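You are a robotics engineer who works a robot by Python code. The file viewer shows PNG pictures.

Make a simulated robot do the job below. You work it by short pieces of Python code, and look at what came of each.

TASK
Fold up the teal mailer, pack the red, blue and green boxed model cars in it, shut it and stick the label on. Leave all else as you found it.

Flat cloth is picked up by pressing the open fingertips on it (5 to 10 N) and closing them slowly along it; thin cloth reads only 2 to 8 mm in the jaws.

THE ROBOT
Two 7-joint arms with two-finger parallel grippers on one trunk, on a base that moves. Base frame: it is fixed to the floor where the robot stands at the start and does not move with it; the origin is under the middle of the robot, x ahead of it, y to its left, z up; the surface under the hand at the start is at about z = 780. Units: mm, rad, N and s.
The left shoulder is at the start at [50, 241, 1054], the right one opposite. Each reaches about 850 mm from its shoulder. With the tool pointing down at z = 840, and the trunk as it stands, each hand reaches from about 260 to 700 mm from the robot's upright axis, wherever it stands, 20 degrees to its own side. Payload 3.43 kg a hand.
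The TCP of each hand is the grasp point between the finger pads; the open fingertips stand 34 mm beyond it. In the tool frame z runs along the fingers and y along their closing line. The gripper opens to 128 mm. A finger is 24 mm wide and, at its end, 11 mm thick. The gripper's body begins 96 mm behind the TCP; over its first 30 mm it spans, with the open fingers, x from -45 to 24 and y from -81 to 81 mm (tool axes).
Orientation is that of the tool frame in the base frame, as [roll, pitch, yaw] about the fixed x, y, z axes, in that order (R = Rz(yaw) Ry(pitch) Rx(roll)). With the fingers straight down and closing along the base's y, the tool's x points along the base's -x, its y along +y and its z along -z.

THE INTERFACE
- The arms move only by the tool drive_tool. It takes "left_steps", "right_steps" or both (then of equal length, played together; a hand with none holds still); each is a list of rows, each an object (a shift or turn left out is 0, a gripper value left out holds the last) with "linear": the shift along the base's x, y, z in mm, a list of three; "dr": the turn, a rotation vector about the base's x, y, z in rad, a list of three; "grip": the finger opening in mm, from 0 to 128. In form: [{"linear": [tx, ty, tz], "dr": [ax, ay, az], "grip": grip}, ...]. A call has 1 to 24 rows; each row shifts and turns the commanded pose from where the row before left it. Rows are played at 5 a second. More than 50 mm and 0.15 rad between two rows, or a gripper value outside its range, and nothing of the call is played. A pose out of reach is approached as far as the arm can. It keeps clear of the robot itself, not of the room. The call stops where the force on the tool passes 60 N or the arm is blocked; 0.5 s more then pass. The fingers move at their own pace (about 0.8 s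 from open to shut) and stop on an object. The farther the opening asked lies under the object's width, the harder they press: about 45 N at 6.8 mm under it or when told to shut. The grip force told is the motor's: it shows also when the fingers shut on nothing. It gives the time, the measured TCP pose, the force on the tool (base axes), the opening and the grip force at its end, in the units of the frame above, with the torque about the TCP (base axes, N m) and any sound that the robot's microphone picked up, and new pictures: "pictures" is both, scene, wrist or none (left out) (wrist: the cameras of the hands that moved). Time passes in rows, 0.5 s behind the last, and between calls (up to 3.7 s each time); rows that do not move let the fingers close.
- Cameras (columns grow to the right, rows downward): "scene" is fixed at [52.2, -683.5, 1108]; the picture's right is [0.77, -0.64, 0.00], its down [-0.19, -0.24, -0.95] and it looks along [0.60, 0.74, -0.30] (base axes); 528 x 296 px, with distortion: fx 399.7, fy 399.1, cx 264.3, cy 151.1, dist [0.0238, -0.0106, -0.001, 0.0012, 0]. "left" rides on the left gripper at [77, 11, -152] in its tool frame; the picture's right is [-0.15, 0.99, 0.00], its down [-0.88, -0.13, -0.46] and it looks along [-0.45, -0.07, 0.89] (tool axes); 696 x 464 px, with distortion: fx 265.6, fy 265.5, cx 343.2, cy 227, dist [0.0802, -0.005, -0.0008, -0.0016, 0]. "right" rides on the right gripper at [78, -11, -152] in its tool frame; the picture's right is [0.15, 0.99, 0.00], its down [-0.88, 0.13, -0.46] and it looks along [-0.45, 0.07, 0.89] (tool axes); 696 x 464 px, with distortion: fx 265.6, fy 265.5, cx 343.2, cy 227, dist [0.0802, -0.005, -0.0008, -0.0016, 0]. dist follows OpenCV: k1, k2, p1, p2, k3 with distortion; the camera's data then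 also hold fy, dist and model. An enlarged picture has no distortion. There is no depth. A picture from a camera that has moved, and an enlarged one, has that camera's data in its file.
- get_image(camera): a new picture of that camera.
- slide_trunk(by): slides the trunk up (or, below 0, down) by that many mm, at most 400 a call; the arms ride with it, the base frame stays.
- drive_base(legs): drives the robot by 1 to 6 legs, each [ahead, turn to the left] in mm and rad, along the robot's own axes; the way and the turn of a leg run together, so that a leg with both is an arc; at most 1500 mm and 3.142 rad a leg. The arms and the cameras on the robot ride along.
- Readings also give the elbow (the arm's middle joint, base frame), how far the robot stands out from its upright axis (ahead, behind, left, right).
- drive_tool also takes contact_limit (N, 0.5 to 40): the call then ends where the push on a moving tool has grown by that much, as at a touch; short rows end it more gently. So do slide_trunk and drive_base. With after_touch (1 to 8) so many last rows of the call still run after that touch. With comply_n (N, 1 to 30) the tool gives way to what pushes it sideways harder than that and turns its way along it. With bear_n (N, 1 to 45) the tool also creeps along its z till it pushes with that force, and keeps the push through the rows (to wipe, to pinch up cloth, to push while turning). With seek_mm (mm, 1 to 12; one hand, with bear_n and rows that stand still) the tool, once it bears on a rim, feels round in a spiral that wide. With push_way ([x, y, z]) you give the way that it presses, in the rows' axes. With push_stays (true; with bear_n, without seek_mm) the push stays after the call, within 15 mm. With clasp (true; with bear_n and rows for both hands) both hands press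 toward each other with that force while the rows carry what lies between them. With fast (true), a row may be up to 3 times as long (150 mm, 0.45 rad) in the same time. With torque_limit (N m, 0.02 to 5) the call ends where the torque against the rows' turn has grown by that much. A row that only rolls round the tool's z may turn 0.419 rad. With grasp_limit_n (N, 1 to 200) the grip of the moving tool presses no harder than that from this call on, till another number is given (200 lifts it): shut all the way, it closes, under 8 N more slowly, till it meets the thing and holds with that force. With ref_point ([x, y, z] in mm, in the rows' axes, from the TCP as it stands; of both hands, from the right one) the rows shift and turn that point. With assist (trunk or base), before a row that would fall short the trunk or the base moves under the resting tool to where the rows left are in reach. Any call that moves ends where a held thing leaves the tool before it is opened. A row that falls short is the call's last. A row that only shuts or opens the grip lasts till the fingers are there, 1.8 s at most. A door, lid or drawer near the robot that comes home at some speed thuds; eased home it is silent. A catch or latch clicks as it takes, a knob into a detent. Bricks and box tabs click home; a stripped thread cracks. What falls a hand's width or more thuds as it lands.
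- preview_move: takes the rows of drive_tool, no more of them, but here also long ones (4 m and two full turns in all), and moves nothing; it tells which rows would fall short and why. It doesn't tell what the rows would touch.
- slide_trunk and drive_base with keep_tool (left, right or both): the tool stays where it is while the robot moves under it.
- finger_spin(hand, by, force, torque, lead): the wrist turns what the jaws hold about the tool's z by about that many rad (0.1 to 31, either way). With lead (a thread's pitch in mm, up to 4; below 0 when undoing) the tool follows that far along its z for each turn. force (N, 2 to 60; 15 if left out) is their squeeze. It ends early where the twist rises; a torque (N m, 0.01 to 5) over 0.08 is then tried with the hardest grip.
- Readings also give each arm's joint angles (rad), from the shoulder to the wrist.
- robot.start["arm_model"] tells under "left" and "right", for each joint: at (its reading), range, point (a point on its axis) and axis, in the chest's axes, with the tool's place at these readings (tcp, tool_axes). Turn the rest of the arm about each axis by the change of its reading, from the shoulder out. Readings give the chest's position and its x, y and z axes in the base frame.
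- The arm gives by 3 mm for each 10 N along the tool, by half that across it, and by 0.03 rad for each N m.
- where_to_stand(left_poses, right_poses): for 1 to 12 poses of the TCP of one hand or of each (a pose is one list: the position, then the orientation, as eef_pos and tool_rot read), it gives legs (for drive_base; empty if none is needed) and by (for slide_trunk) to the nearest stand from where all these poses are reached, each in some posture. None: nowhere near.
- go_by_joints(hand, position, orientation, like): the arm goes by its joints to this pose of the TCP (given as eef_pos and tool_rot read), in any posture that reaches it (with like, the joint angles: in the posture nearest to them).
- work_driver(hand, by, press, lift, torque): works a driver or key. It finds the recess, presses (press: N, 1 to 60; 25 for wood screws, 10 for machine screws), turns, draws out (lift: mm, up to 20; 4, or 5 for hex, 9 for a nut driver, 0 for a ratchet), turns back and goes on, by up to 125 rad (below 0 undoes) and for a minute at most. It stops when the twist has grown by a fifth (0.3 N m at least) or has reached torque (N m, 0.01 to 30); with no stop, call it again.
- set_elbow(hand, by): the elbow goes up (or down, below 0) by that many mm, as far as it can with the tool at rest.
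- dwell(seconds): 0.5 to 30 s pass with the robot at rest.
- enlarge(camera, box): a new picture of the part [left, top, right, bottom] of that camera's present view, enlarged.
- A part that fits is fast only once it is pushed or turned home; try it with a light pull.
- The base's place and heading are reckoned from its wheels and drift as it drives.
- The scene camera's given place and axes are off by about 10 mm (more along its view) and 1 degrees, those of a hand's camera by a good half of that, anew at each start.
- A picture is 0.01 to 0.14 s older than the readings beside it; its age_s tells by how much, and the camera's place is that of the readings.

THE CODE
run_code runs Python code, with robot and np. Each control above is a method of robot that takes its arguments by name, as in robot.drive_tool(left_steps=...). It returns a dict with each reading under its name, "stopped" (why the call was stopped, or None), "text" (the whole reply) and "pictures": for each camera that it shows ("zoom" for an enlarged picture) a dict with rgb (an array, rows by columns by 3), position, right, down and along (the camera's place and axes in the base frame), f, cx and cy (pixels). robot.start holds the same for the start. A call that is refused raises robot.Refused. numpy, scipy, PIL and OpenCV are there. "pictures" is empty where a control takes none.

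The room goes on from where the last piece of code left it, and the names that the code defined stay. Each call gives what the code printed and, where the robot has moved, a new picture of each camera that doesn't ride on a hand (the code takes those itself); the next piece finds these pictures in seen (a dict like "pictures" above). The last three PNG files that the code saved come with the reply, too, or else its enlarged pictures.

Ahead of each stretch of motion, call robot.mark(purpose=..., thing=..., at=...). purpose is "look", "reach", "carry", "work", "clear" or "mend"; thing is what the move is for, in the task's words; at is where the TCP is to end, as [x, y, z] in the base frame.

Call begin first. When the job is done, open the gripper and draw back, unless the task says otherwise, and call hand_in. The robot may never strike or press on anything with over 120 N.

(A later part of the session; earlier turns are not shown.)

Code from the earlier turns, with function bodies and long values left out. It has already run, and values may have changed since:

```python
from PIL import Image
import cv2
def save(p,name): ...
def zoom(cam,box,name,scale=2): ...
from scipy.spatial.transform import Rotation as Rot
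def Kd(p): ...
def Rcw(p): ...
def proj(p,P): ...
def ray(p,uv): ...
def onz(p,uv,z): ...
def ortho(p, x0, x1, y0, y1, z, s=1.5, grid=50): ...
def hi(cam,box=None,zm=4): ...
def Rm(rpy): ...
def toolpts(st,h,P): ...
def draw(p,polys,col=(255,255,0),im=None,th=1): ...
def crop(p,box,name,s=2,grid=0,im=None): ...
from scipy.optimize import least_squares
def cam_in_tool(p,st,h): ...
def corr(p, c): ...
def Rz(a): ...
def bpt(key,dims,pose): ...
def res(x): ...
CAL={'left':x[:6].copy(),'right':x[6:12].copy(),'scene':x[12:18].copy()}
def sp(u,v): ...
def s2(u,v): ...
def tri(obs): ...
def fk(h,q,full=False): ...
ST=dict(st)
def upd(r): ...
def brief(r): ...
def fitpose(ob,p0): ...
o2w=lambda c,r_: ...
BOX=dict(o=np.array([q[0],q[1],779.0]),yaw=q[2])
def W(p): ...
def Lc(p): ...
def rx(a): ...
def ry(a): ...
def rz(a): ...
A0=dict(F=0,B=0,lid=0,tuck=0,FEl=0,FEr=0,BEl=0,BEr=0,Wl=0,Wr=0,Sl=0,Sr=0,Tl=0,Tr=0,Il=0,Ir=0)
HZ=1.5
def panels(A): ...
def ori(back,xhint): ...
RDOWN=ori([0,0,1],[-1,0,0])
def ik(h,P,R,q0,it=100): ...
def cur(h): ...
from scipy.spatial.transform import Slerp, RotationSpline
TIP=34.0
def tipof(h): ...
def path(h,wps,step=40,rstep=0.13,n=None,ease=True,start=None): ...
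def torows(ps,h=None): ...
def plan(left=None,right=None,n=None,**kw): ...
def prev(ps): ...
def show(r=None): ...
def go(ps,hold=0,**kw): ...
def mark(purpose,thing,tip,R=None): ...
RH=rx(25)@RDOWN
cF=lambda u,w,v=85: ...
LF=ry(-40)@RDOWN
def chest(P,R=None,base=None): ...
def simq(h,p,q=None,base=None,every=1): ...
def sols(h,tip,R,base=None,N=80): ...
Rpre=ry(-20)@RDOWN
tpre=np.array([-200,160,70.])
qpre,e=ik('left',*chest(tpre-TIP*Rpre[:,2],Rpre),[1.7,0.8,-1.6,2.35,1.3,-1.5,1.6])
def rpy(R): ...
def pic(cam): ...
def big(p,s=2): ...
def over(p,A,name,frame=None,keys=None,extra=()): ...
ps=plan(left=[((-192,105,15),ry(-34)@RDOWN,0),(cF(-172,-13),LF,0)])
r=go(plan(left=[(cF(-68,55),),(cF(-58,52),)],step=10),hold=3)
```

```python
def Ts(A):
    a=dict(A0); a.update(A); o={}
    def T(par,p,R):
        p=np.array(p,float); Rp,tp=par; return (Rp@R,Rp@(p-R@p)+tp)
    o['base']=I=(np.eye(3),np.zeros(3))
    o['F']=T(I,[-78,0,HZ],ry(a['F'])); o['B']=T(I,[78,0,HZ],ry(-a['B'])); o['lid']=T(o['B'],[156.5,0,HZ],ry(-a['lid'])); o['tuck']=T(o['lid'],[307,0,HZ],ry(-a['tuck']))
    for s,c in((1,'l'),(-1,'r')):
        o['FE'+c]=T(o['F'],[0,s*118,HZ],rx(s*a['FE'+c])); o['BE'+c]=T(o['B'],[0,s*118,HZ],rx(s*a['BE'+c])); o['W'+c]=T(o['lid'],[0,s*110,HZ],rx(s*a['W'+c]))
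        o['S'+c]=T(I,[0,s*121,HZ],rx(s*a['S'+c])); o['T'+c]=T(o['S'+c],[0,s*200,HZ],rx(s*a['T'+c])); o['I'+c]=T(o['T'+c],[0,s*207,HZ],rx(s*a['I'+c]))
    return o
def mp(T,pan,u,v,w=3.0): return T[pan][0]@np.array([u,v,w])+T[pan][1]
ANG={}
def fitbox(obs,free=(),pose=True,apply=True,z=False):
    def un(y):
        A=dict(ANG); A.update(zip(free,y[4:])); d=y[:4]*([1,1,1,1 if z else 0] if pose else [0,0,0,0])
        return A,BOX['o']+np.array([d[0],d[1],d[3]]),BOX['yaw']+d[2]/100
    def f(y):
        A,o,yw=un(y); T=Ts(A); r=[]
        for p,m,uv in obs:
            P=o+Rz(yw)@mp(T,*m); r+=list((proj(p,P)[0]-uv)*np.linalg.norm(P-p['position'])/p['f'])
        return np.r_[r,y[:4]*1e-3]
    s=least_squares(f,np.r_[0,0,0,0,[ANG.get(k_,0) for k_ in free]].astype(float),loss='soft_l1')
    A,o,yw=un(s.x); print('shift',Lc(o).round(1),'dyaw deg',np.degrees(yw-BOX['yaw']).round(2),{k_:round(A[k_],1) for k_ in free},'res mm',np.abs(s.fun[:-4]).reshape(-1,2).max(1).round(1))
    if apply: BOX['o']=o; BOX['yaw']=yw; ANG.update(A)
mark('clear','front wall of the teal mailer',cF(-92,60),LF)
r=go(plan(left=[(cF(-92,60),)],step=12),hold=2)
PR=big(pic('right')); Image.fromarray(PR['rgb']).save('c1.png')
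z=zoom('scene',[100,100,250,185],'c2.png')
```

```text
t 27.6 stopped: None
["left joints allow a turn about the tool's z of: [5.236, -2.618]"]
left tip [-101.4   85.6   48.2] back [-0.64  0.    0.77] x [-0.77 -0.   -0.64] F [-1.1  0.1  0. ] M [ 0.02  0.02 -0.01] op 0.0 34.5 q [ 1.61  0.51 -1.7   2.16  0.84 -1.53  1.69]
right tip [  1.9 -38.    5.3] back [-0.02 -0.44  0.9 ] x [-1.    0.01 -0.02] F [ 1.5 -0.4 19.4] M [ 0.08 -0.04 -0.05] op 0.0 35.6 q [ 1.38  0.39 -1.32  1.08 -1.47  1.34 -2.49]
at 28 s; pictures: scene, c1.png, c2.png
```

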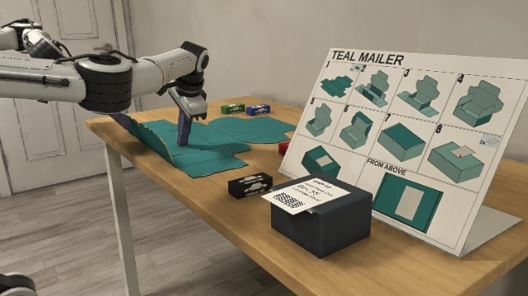

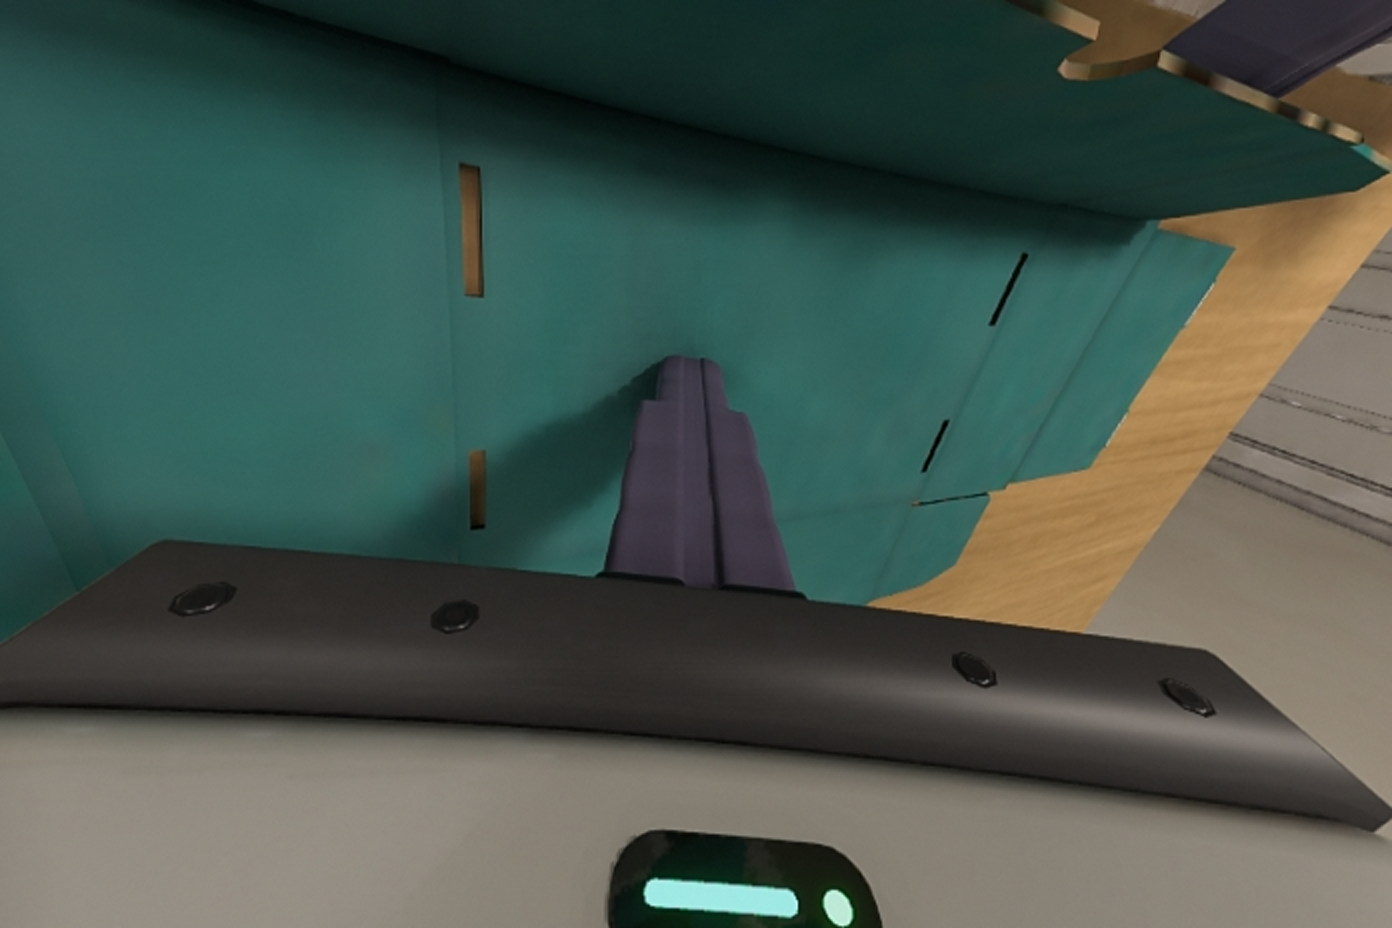

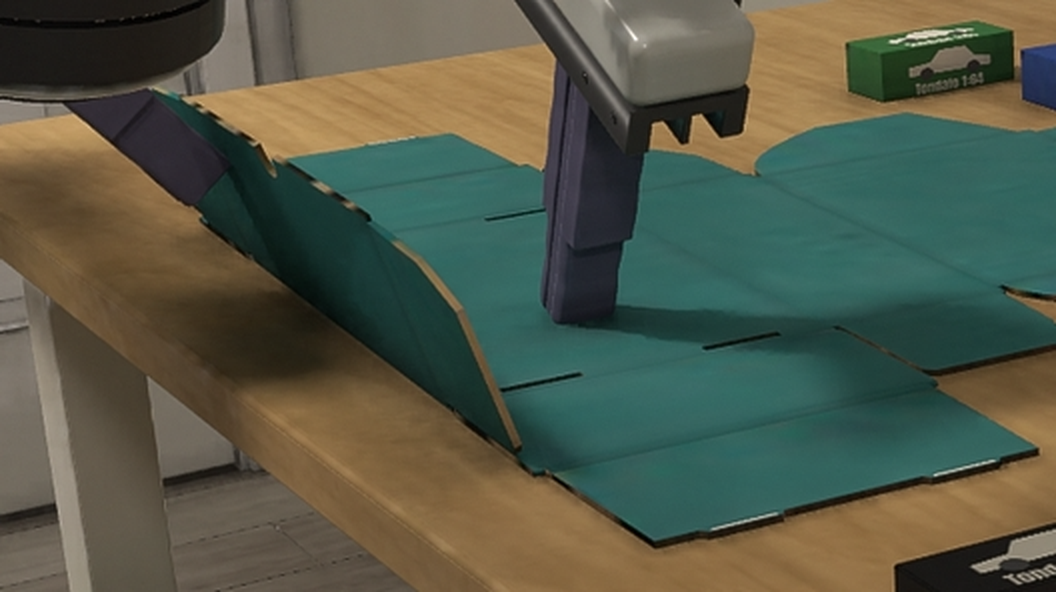

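```python
ANG.update(F=73)
fitbox([(PR,('base',-56.4,-114.3),(470,164)),(PR,('base',-24.8,-114.3),(474,296)),(PR,('base',24.8,-114.3),(478,451)),(PR,('base',56.4,-114.3),(478,528)),
 (PR,('base',-56.4,114.3),(1025,254)),(PR,('base',-24.8,114.3),(992,325)),(PR,('base',24.8,114.3),(947,420)),(PR,('base',56.4,114.3),(924,471)),(PR,('Il',-71,283.5),(1235,248)),(PR,('Il',71,283.5),(1090,468)),
 (PR,('F',-155,118),(1357,143))],free=['F'])
show(); print(ST['text'])
```

```text
shift [2.8 4.4 0. ] dyaw deg -1.9 {'F': np.float64(73.6)} res mm [0.5 0.3 0.6 1.1 1.8 0.7 0.7 1.3 3.2 1.7 0.7]
left tip [-106.9   77.8   48.2] back [-0.64 -0.02  0.77] x [-0.77 -0.03 -0.64] F [-1.1  0.1  0. ] M [ 0.02  0.02 -0.01] op 0.0 34.5 q [ 1.61  0.51 -1.7   2.16  0.84 -1.53  1.69]
right tip [  0.5 -42.4   5.3] back [-0.01 -0.44  0.9 ] x [-1.   -0.03 -0.02] F [ 1.6 -0.3 19.4] M [ 0.09 -0.04 -0.05] op 0.0 35.6 q [ 1.38  0.39 -1.32  1.08 -1.47  1.34 -2.49]
time: 27.6
left_eef_pos: [448.4, 411.3, 854.3]
left_tool_rot: [-3.139, 0.694, 3.05]
left_ft_force: [-1.1, 0.2, 0.0]
left_mean force: [-1.6, 0.1, -0.1]
left_moment: [0.02, 0.02, -0.01]
left_opening: 0.0
left_grasp_force: 34.5
left_joint angles: [1.606, 0.506, -1.695, 2.164, 0.845, -1.529, 1.689]
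left_elbow: [330.5, 723.5, 1069.2]
right_eef_pos: [559.1, 261.6, 815.8]
right_tool_rot: [2.687, 0.021, 3.042]
right_ft_force: [1.5, -0.5, 19.4]
right_mean force: [2.29, -0.16, 19.89]
right_still pressing with: 20
right_moment: [0.08, -0.05, -0.05]
right_opening: 0.0
right_grasp_force: 35.6
right_joint angles: [1.381, 0.386, -1.318, 1.075, -1.468, 1.344, -2.487]
right_elbow: [286.4, 9.3, 1009.4]
left joints allow a turn about the tool's z of: [5.236, -2.618]
trunk travel left (down, up): [-232.0, 169.0]
robot x, y, heading: [-33.4, 375.8, -0.069]
stands out: [637.0, 280.0, 433.0, 410.0]
chest position: [-30.3, 373.3, 1061.1]
chest axes: [[0.9974, -0.0722, 0.0019], [0.0722, 0.9974, -0.0002], [-0.0018, 0.0003, 1.0]]
at 28 s; pictures: none, as the robot has not moved
```

```python
def mf(r):
    Y=Rz(BOX['yaw']); print({h:(np.array(r[h+'_mean force'])@Y).round(2) for h in('left','right') if h+'_mean force' in r})
r=upd(robot.dwell(seconds=1.5)); mf(r); print(r['text'])
```

```text
{'left': array([-1.08, -0.19, -0.47]), 'right': array([ 2.42, -0.22, 19.94])}
time: 29.1
left_eef_pos: [448.3, 411.2, 854.1]
left_tool_rot: [-3.139, 0.694, 3.05]
left_ft_force: [-0.9, -0.2, -0.4]
left_mean force: [-1.1, -0.05, -0.47]
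left_moment: [-0.03, 0.05, 0.0]
left_opening: 0.0
left_grasp_force: 34.9
left_joint angles: [1.606, 0.506, -1.695, 2.164, 0.845, -1.529, 1.689]
left_elbow: [328.6, 721.9, 1068.6]
right_eef_pos: [559.1, 261.6, 815.8]
right_tool_rot: [2.688, 0.021, 3.042]
right_ft_force: [3.2, -0.5, 20.9]
right_mean force: [2.37, -0.53, 19.94]
right_still pressing with: 20
right_moment: [0.08, -0.06, -0.03]
right_opening: 0.0
right_grasp_force: 34.4
right_joint angles: [1.381, 0.386, -1.318, 1.075, -1.468, 1.344, -2.489]
right_elbow: [286.4, 9.3, 1009.4]
trunk travel left (down, up): [-232.0, 169.0]
robot x, y, heading: [-33.4, 375.8, -0.069]
stands out: [637.0, 280.0, 433.0, 410.0]
chest position: [-30.3, 373.4, 1061.1]
chest axes: [[0.9974, -0.0722, 0.0019], [0.0722, 0.9974, -0.0002], [-0.0018, 0.0003, 1.0]]
at 29 s; pictures: scene
```

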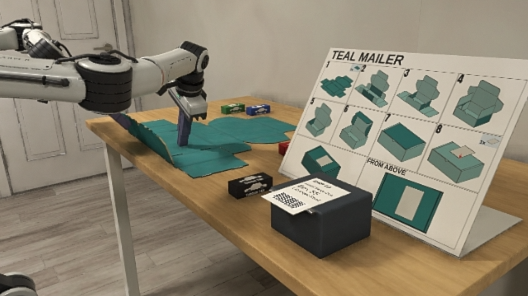

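```python
def wallpt(al,r_=60,off=2.0):  # point on the outer face of the front wall
    a=np.radians(al); return -78-r_*np.cos(a)-off*np.sin(a), HZ+r_*np.sin(a)-off*np.cos(a)
def cT(al,tilt,v,r_=60):
    R=ry(-tilt)@RDOWN; u,w=wallpt(al,r_); return (np.array([u,v,w])+12*R[:,0],R)
wp=[cT(88,38,66),cT(104,35,54),cT(118,31,48),cT(131,27,45),cT(143,24,45)]
mark('work','front wall of the teal mailer',*wp[-1])
r=go(plan(left=wp,step=12),hold=4); mf(r)
PR=big(pic('right')); over(PR,{'F':143},'c1.png',keys=['F','base','FEl','FEr'])
z=zoom('scene',[100,100,250,185],'c2.png')
```

```text
t 31.8 stopped: None
["left joints allow a turn about the tool's z of: [4.363, -2.443]"]
left tip [-42.   44.7  38.2] back [-0.41  0.    0.91] x [-0.91 -0.   -0.41] F [-5.7  3.1  4.3] M [0.06 0.04 0.1 ] op 0.0 34.7 q [ 1.59  0.34 -1.6   1.63  1.19 -1.42  1.28]
right tip [  0.4 -42.5   5.3] back [-0.01 -0.44  0.9 ] x [-1.   -0.03 -0.02] F [ 3.7  0.3 19.3] M [ 0.09 -0.07 -0.03] op 0.0 34.6 q [ 1.37  0.39 -1.32  1.07 -1.47  1.34 -2.49]
{'left': array([-5.92,  3.28,  5.18]), 'right': array([ 3.3 ,  0.13, 19.41])}
at 32 s; pictures: scene, c1.png, c2.png
```

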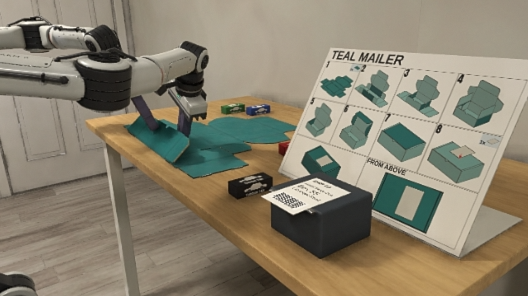

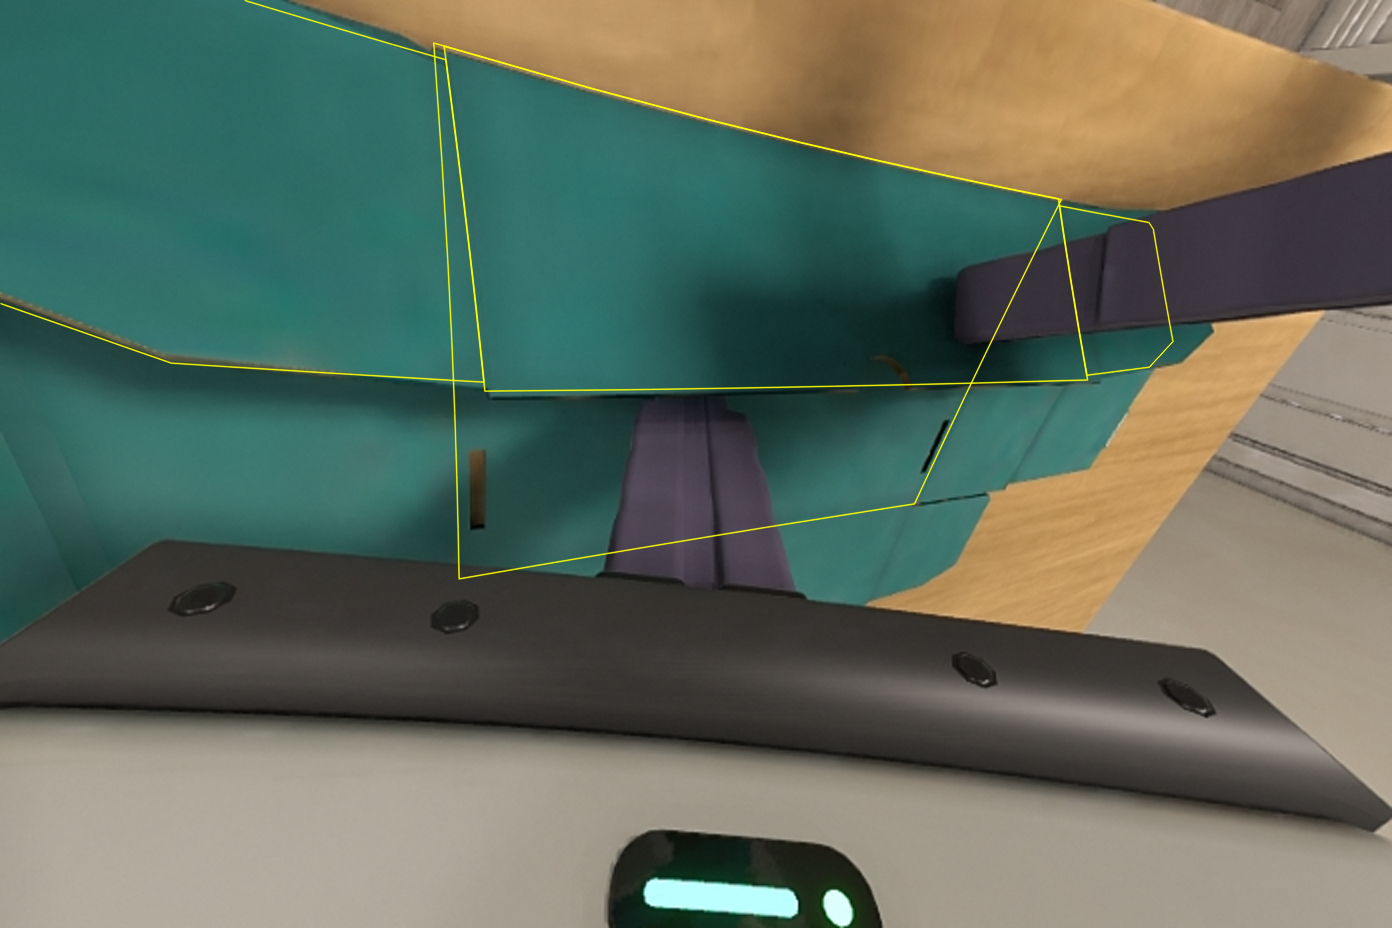

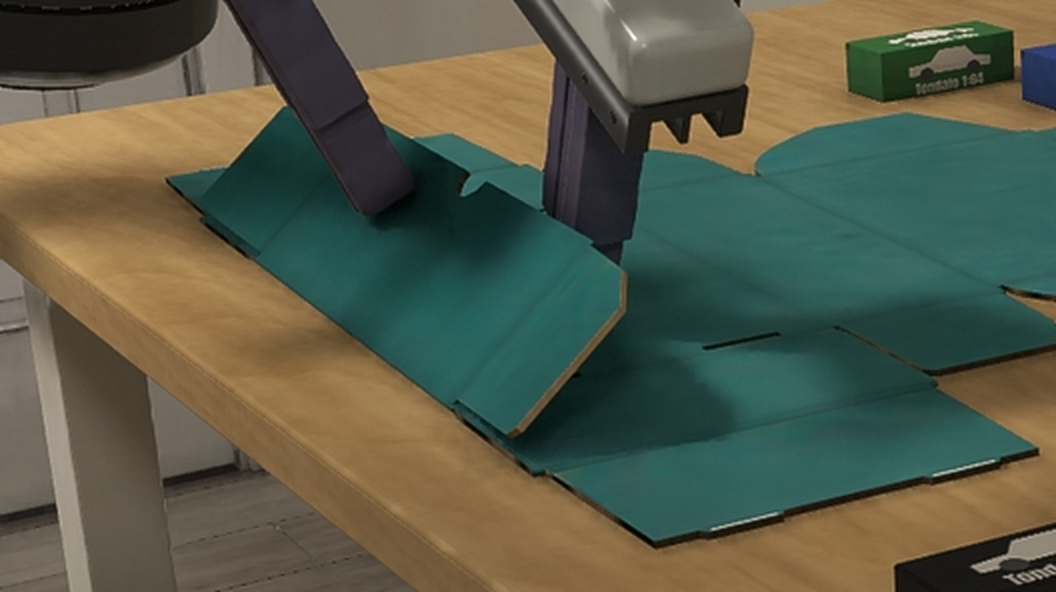

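```python
wp=[cT(120,24,45,62),cT(95,22,48,66),cT(70,20,55,72),((-128,75,85),ry(-16)@RDOWN,0)]
mark('clear','front wall of the teal mailer',*wp[-1][:2])
r=go(plan(left=wp,step=22))
PR=big(pic('right')); over(PR,{'F':80},'c1.png',keys=['F','base','FEl','FEr'])
z=zoom('scene',[100,100,250,185],'c2.png')
```

```text
t 33.5 stopped: None
["left joints allow a turn about the tool's z of: [4.363, -1.745]"]
left tip [-127.7   74.    82.2] back [-0.28 -0.    0.96] x [-0.96  0.   -0.28] F [-0.1 -0.1 -0.4] M [ 0.02  0.   -0.02] op 0.0 34.7 q [ 1.66  0.48 -1.51  1.89  1.4  -1.58  1.34]
right tip [  0.4 -42.4   5.2] back [-0.   -0.44  0.9 ] x [-1.   -0.03 -0.02] F [ 1.3  0.4 19.9] M [ 0.1  -0.07 -0.01] op 0.0 34.6 q [ 1.37  0.38 -1.32  1.07 -1.47  1.34 -2.49]
at 33 s; pictures: scene, c1.png, c2.png
```

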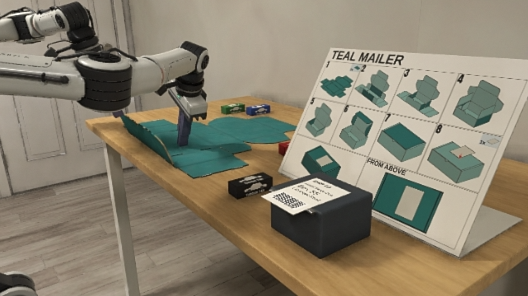

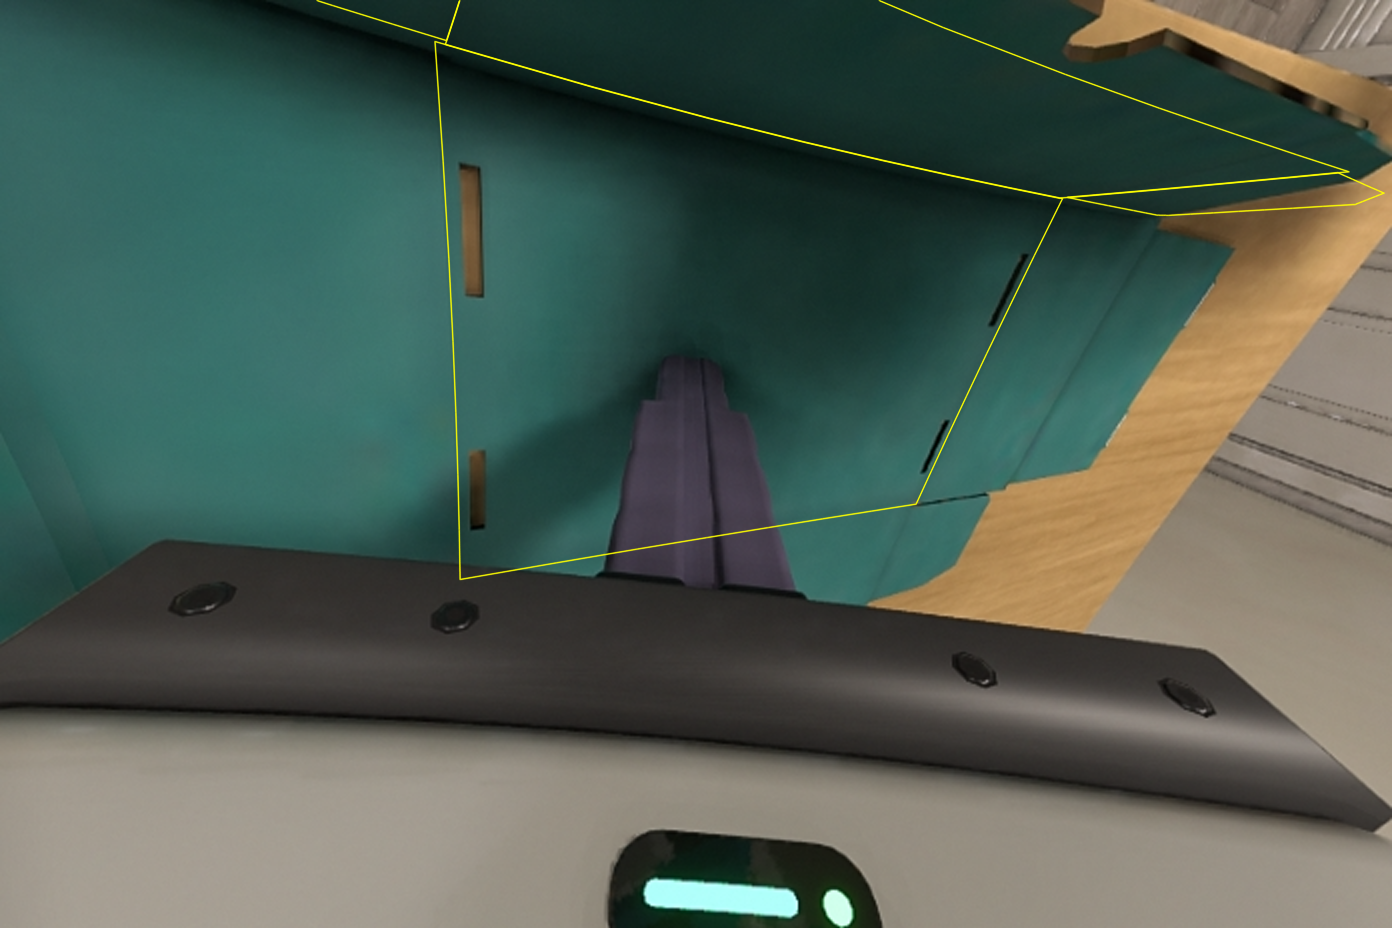

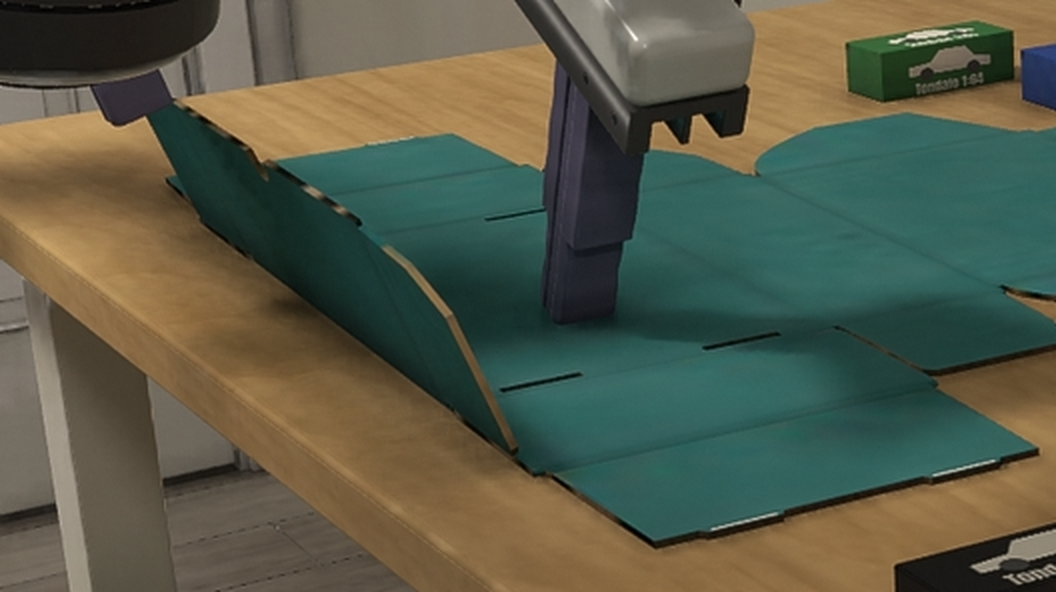

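```python
ANG['F']=70.5
def earwp(beta,npad,rho=48,rt=30,al=70.5,s=1,g=None):
    a=np.radians(al); er=np.array([-np.cos(a),0,np.sin(a)]); n=np.array([np.sin(a),0,np.cos(a)])
    b=np.radians(beta); d=np.array([np.sin(b),np.cos(b)]); m=np.array([-np.cos(b),np.sin(b)])
    c=rho*d+m*(1.5+5.5*abs(np.cos(b))+12*abs(np.sin(b)))
    gg=max(c[0]-5.5-npad,0) if npad is not None else 0
    cn=c[0]-5.5-gg/2
    return (np.array([-78,s*(118+c[1]),HZ])+er*rt+n*cn, ori(er,[0,s,0]), gg)
w0=earwp(0,None); RE=w0[1]; nF=np.array([0.943,0,0.334])
half=Slerp([0,1],Rot.from_matrix([tipof('left')[1],RE]))
app=[((-134,125,70),half(0.5).as_matrix(),0),(w0[0]-nF*14+[-4,0,12],half(0.95).as_matrix(),0),(w0[0]-nF*5,RE,0)]
ps=plan(left=app); prev(ps)
mark('reach','front left ear of the teal mailer',*w0[:2])
r=go(ps)
wp=[earwp(20,-9),earwp(45,-6),earwp(70,-4),earwp(95,-3),earwp(118,-2),earwp(136,-2)]
mark('work','front left ear of the teal mailer',*wp[-1][:2])
r=go(plan(left=wp,step=11),hold=3); mf(r)
PL=big(pic('left')); over(PL,dict(ANG,FEl=136),'c1.png',keys=['F','base','FEl','FEr'])
PR=big(pic('right')); Image.fromarray(PR['rgb']).save('c2.png')
```

```text
{'left': 14} every row is in reach
t 36.8 stopped: None
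["left joints allow a turn about the tool's z of: [2.618, -3.491]"]
left tip [-104.5  166.4   23.9] back [-0.34 -0.01  0.94] x [-0.    1.    0.01] F [-0.6 -0.4 -0.3] M [-0.03 -0.   -0.03] op 0.0 34.7 q [ 1.64  0.74 -1.69  1.96  1.27 -1.37 -0.36]
right tip [  0.2 -42.5   5.2] back [-0.   -0.44  0.9 ] x [-1.   -0.03 -0.02] F [ 2.7  0.5 20.6] M [ 0.1  -0.07  0.01] op 0.0 35.0 q [ 1.37  0.39 -1.32  1.07 -1.47  1.34 -2.49]
t 40.1 stopped: None
["left joints allow a turn about the tool's z of: [2.618, -3.665]"]
left tip [-70.1  94.3  36.1] back [-0.33  0.01  0.94] x [-0.    1.   -0.01] F [-0.4 -0.3  0. ] M [-0.09  0.07 -0.01] op 39.5 0.4 q [ 1.64  0.49 -1.64  1.75  1.31 -1.4  -0.34]
right tip [  0.2 -42.6   5.2] back [-0.   -0.44  0.9 ] x [-1.   -0.03 -0.02] F [ 2.   0.6 20.4] M [ 0.11 -0.08 -0.04] op 0.0 34.4 q [ 1.37  0.39 -1.32  1.07 -1.47  1.34 -2.49]
{'left': array([-0.97,  0.44,  0.44]), 'right': array([ 2.19, -0.32, 19.94])}
at 40 s; pictures: scene, c1.png, c2.png
```

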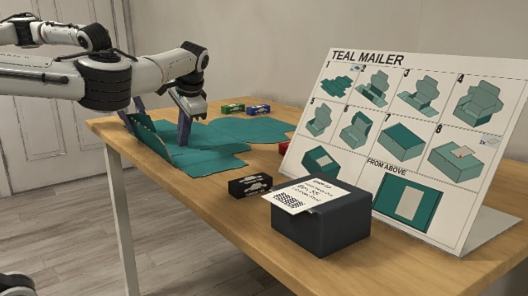

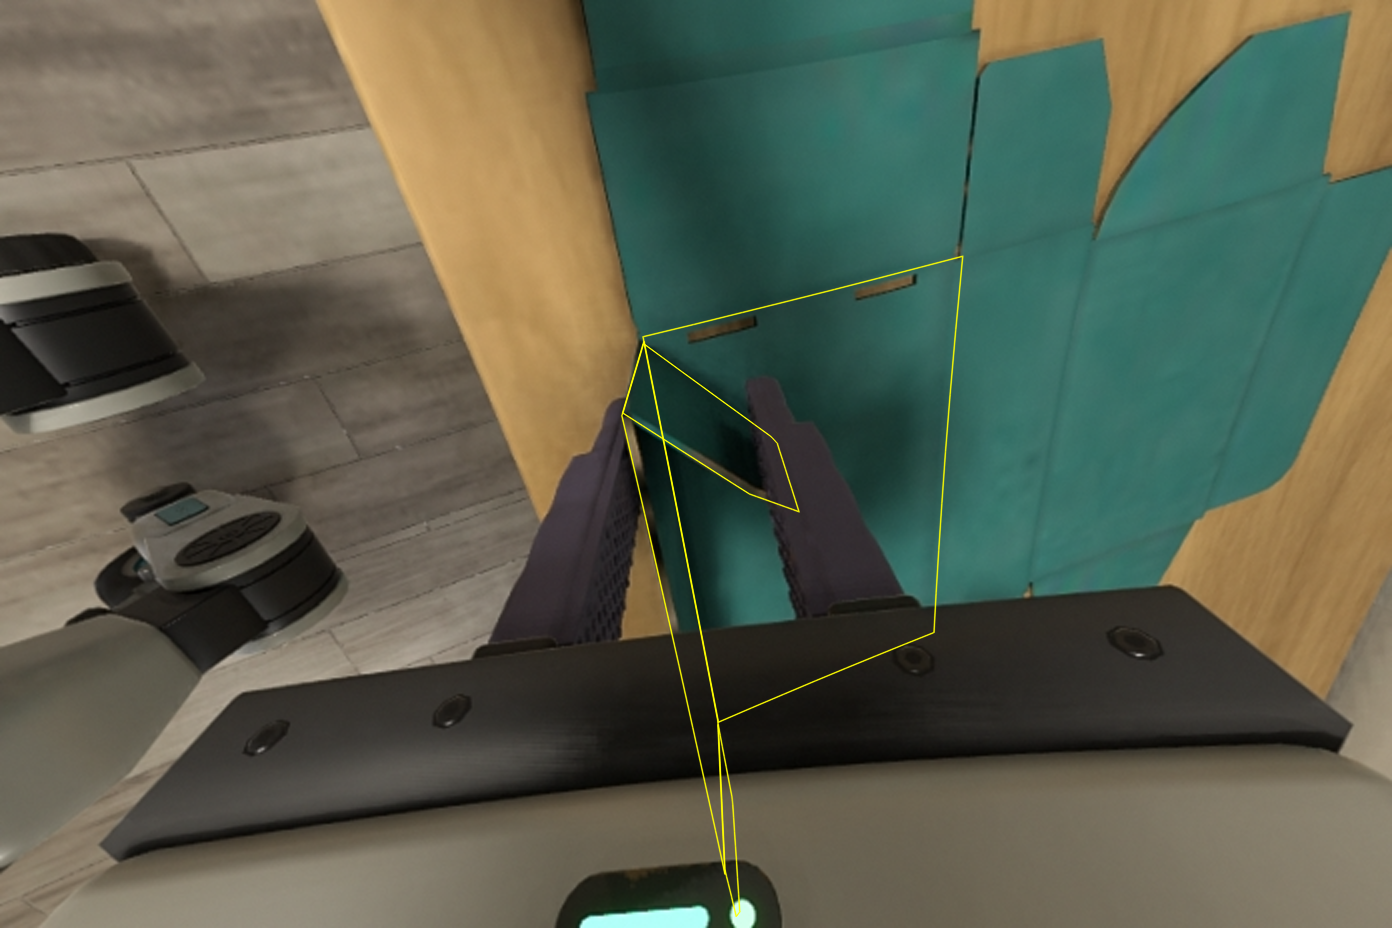

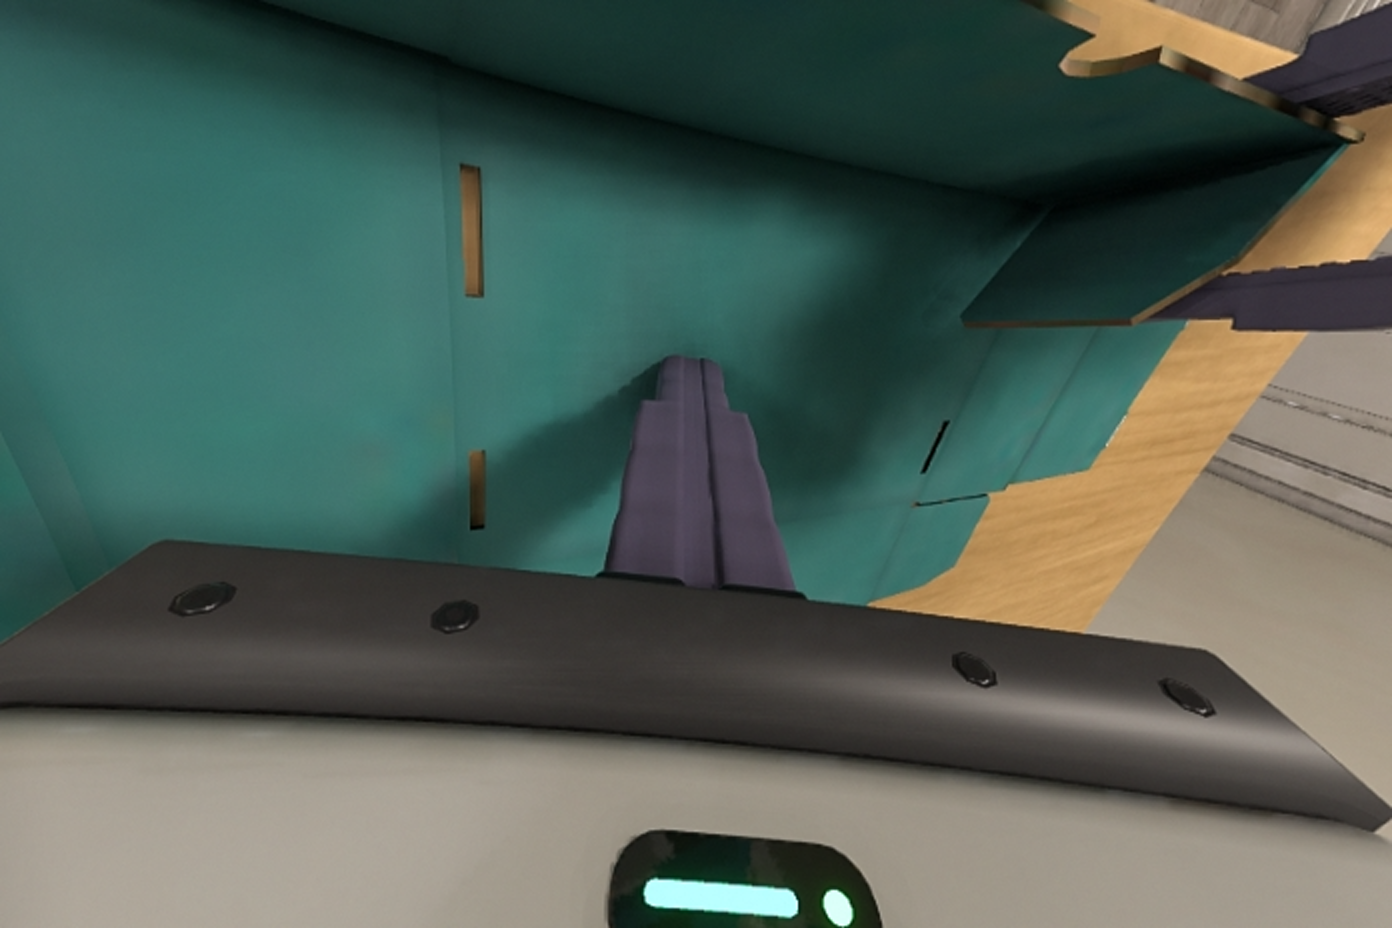

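```python
for b in (150,162,172):
    w_=earwp(b,-1.5); r=go(plan(left=[w_],n=2,ease=False),hold=3); print(b,w_[2]); mf(r)
    if ST['left_grasp_force']>9: break
PL=big(pic('left')); over(PL,dict(ANG,FEl=b),'c1.png',keys=['F','base','FEl','FEr'])
```

```text
t 41.2 stopped: None
["left joints allow a turn about the tool's z of: [2.618, -3.665]"]
left tip [-74.7  82.   35.7] back [-0.34 -0.    0.94] x [0.01 1.   0.  ] F [-0.1  1.  -0.1] M [-0.01  0.04  0.02] op 30.3 0.7 q [ 1.63  0.46 -1.64  1.75  1.29 -1.41 -0.31]
right tip [  0.2 -42.6   5.2] back [-0.   -0.44  0.9 ] x [-1.   -0.03 -0.02] F [ 1.3 -0.8 19.8] M [ 0.06 -0.05  0.  ] op 0.0 34.8 q [ 1.37  0.39 -1.32  1.07 -1.47  1.34 -2.49]
150 30.62019052838329
{'left': array([-0.8 ,  0.89, -0.47]), 'right': array([ 1.9 , -0.22, 20.18])}
t 42.3 stopped: None
["left joints allow a turn about the tool's z of: [2.793, -3.665]"]
left tip [-79.6  76.7  32. ] back [-0.33 -0.    0.94] x [-0.  1.  0.] F [-0.2  0.8  0.1] M [-0.02  0.04 -0.04] op 20.8 0.3 q [ 1.65  0.44 -1.66  1.76  1.31 -1.4  -0.28]
right tip [  0.2 -42.6   5.2] back [-0.   -0.44  0.9 ] x [-1.   -0.03 -0.02] F [ 2.4  0.  20.6] M [ 0.08 -0.08 -0.06] op 0.0 34.8 q [ 1.37  0.39 -1.32  1.07 -1.47  1.34 -2.49]
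162 20.760908752726156
{'left': array([-0.56,  0.55,  0.31]), 'right': array([ 1.85, -0.75, 20.12])}
t 43.4 stopped: None
["left joints allow a turn about the tool's z of: [2.793, -3.665]"]
left tip [-83.9  70.8  30.4] back [-0.34  0.    0.94] x [-0.  1. -0.] F [0.4 2.6 0.5] M [ 0.03 -0.04  0.04] op 11.2 1.7 q [ 1.65  0.44 -1.67  1.79  1.29 -1.4  -0.25]
right tip [  0.2 -42.6   5.2] back [-0.   -0.44  0.9 ] x [-1.   -0.03 -0.02] F [ 2.1 -0.3 19.8] M [ 0.07 -0.05  0.  ] op 0.0 34.7 q [ 1.37  0.39 -1.32  1.07 -1.47  1.34 -2.49]
172 11.213004747927863
{'left': array([-0.31,  2.49, -0.3 ]), 'right': array([ 1.89, -0.73, 20.57])}
at 43 s; pictures: scene, c1.png
```

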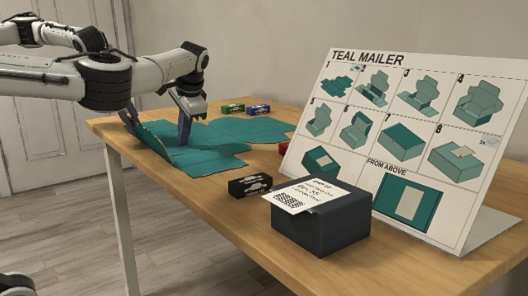

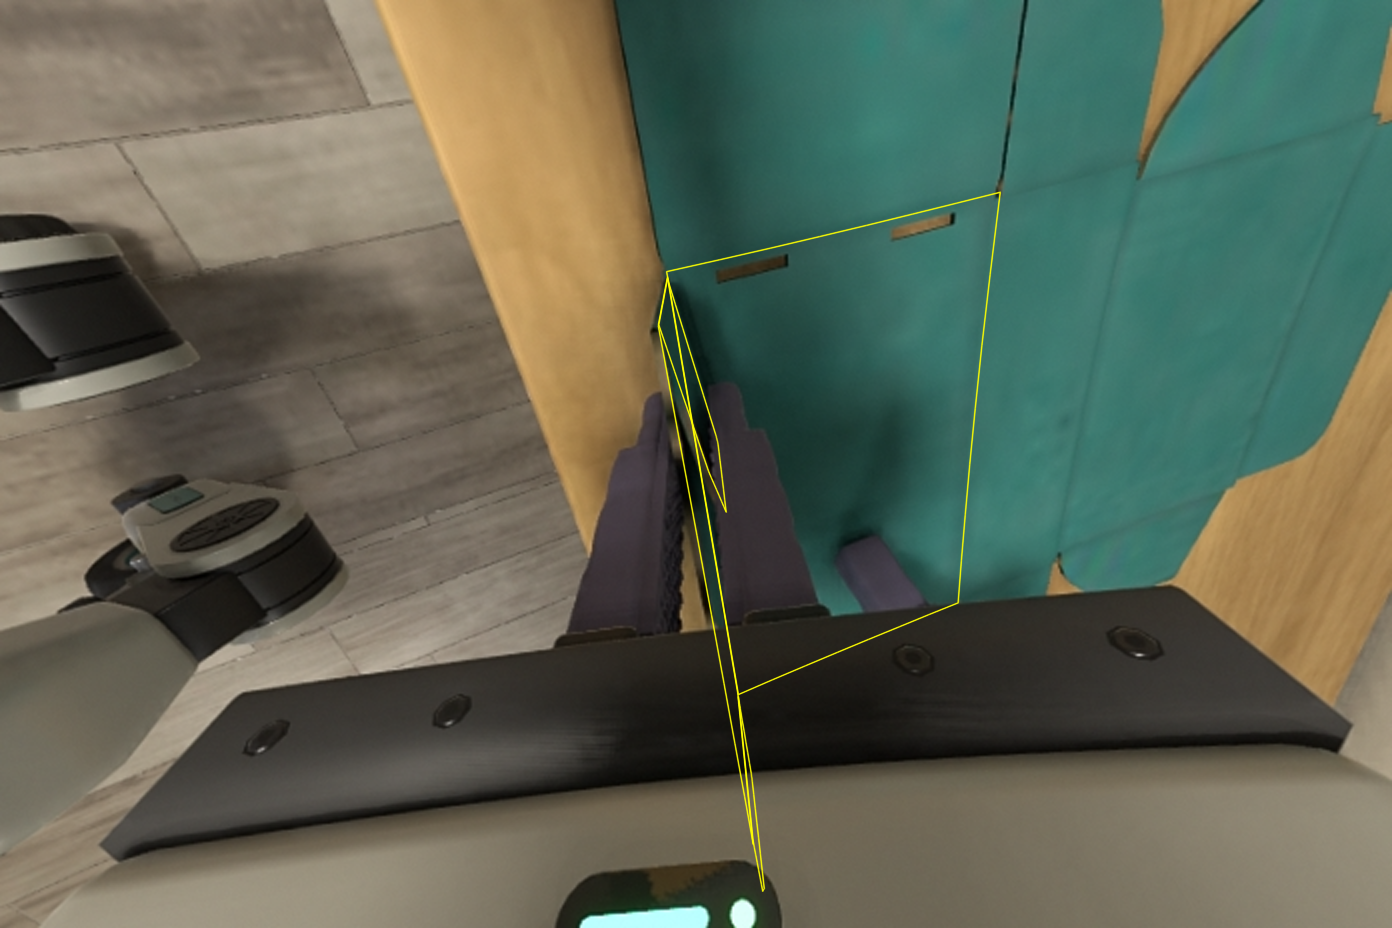

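```python
t0,R0=tipof('left'); er=-R0[:,2]
r=go(plan(left=[(t0-nF*1.8,RE,7.5)],n=1,ease=False),hold=1)
RV=ori([0,0,1],[0,1,0])
mid=Slerp([0,1],Rot.from_matrix([RE,RV]))
wp=[(t0+er*15+nF*12+[0,6,0],RE,42),(t0+er*52+nF*22+[0,22,0],RE,55),((-80,150,118),mid(0.5).as_matrix(),30),((-72,212,105),RV,0)]
mark('clear','front left ear of the teal mailer',*wp[-1][:2])
r=go(plan(left=wp,step=28))
PL=big(pic('left')); over(PL,dict(ANG,FEl=88),'c1.png')
PR=big(pic('right')); over(PR,dict(ANG,FEl=88),'c2.png',keys=['F','base','FEl','FEr'])
```

```text
t 44.2 stopped: None
["left joints allow a turn about the tool's z of: [2.793, -3.665]"]
left tip [-83.9  70.4  30.4] back [-0.33  0.    0.94] x [ 0.  1. -0.] F [ 2.3  2.  -0.5] M [-0.05 -0.18  0.12] op 10.3 19.8 q [ 1.65  0.44 -1.66  1.78  1.29 -1.4  -0.25]
right tip [  0.2 -42.6   5.1] back [-0.   -0.44  0.9 ] x [-1.   -0.03 -0.02] F [ 1.4 -0.8 20.6] M [ 0.06 -0.03 -0.02] op 0.0 34.3 q [ 1.37  0.39 -1.32  1.07 -1.47  1.34 -2.49]
t 45.1 stopped: stopped in row 3 (right hand): the force on the tool passed its limit at 76 N (the readings are from after the stop); the commanded pose is now the measured one
["left joints allow a turn about the tool's z of: [2.618, -3.665]", 'stops so far: 1, the hardest at 76 N', 'stopped in row 3 (right hand): the force on the tool passed its limit at 76 N (the readings are from after the stop); the commanded pose is now the measured one']
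left tip [-82.6  76.8  41.3] back [-0.33 -0.01  0.94] x [-0.    1.    0.01] F [-0.6  0.7 -0.5] M [-0.02 -0.06  0.03] op 52.1 0.4 q [ 1.66  0.44 -1.64  1.76  1.32 -1.44 -0.28]
right tip [  0.8 -39.1  10.7] back [-0.01 -0.44  0.9 ] x [-1.   -0.03 -0.02] F [0.5 2.3 6.4] M [ 0.09 -0.07 -0.03] op 13.0 0.0 q [ 1.38  0.39 -1.32  1.08 -1.47  1.34 -2.48]
at 45 s; hardest force stop 76 N; pictures: scene, c1.png, c2.png
```

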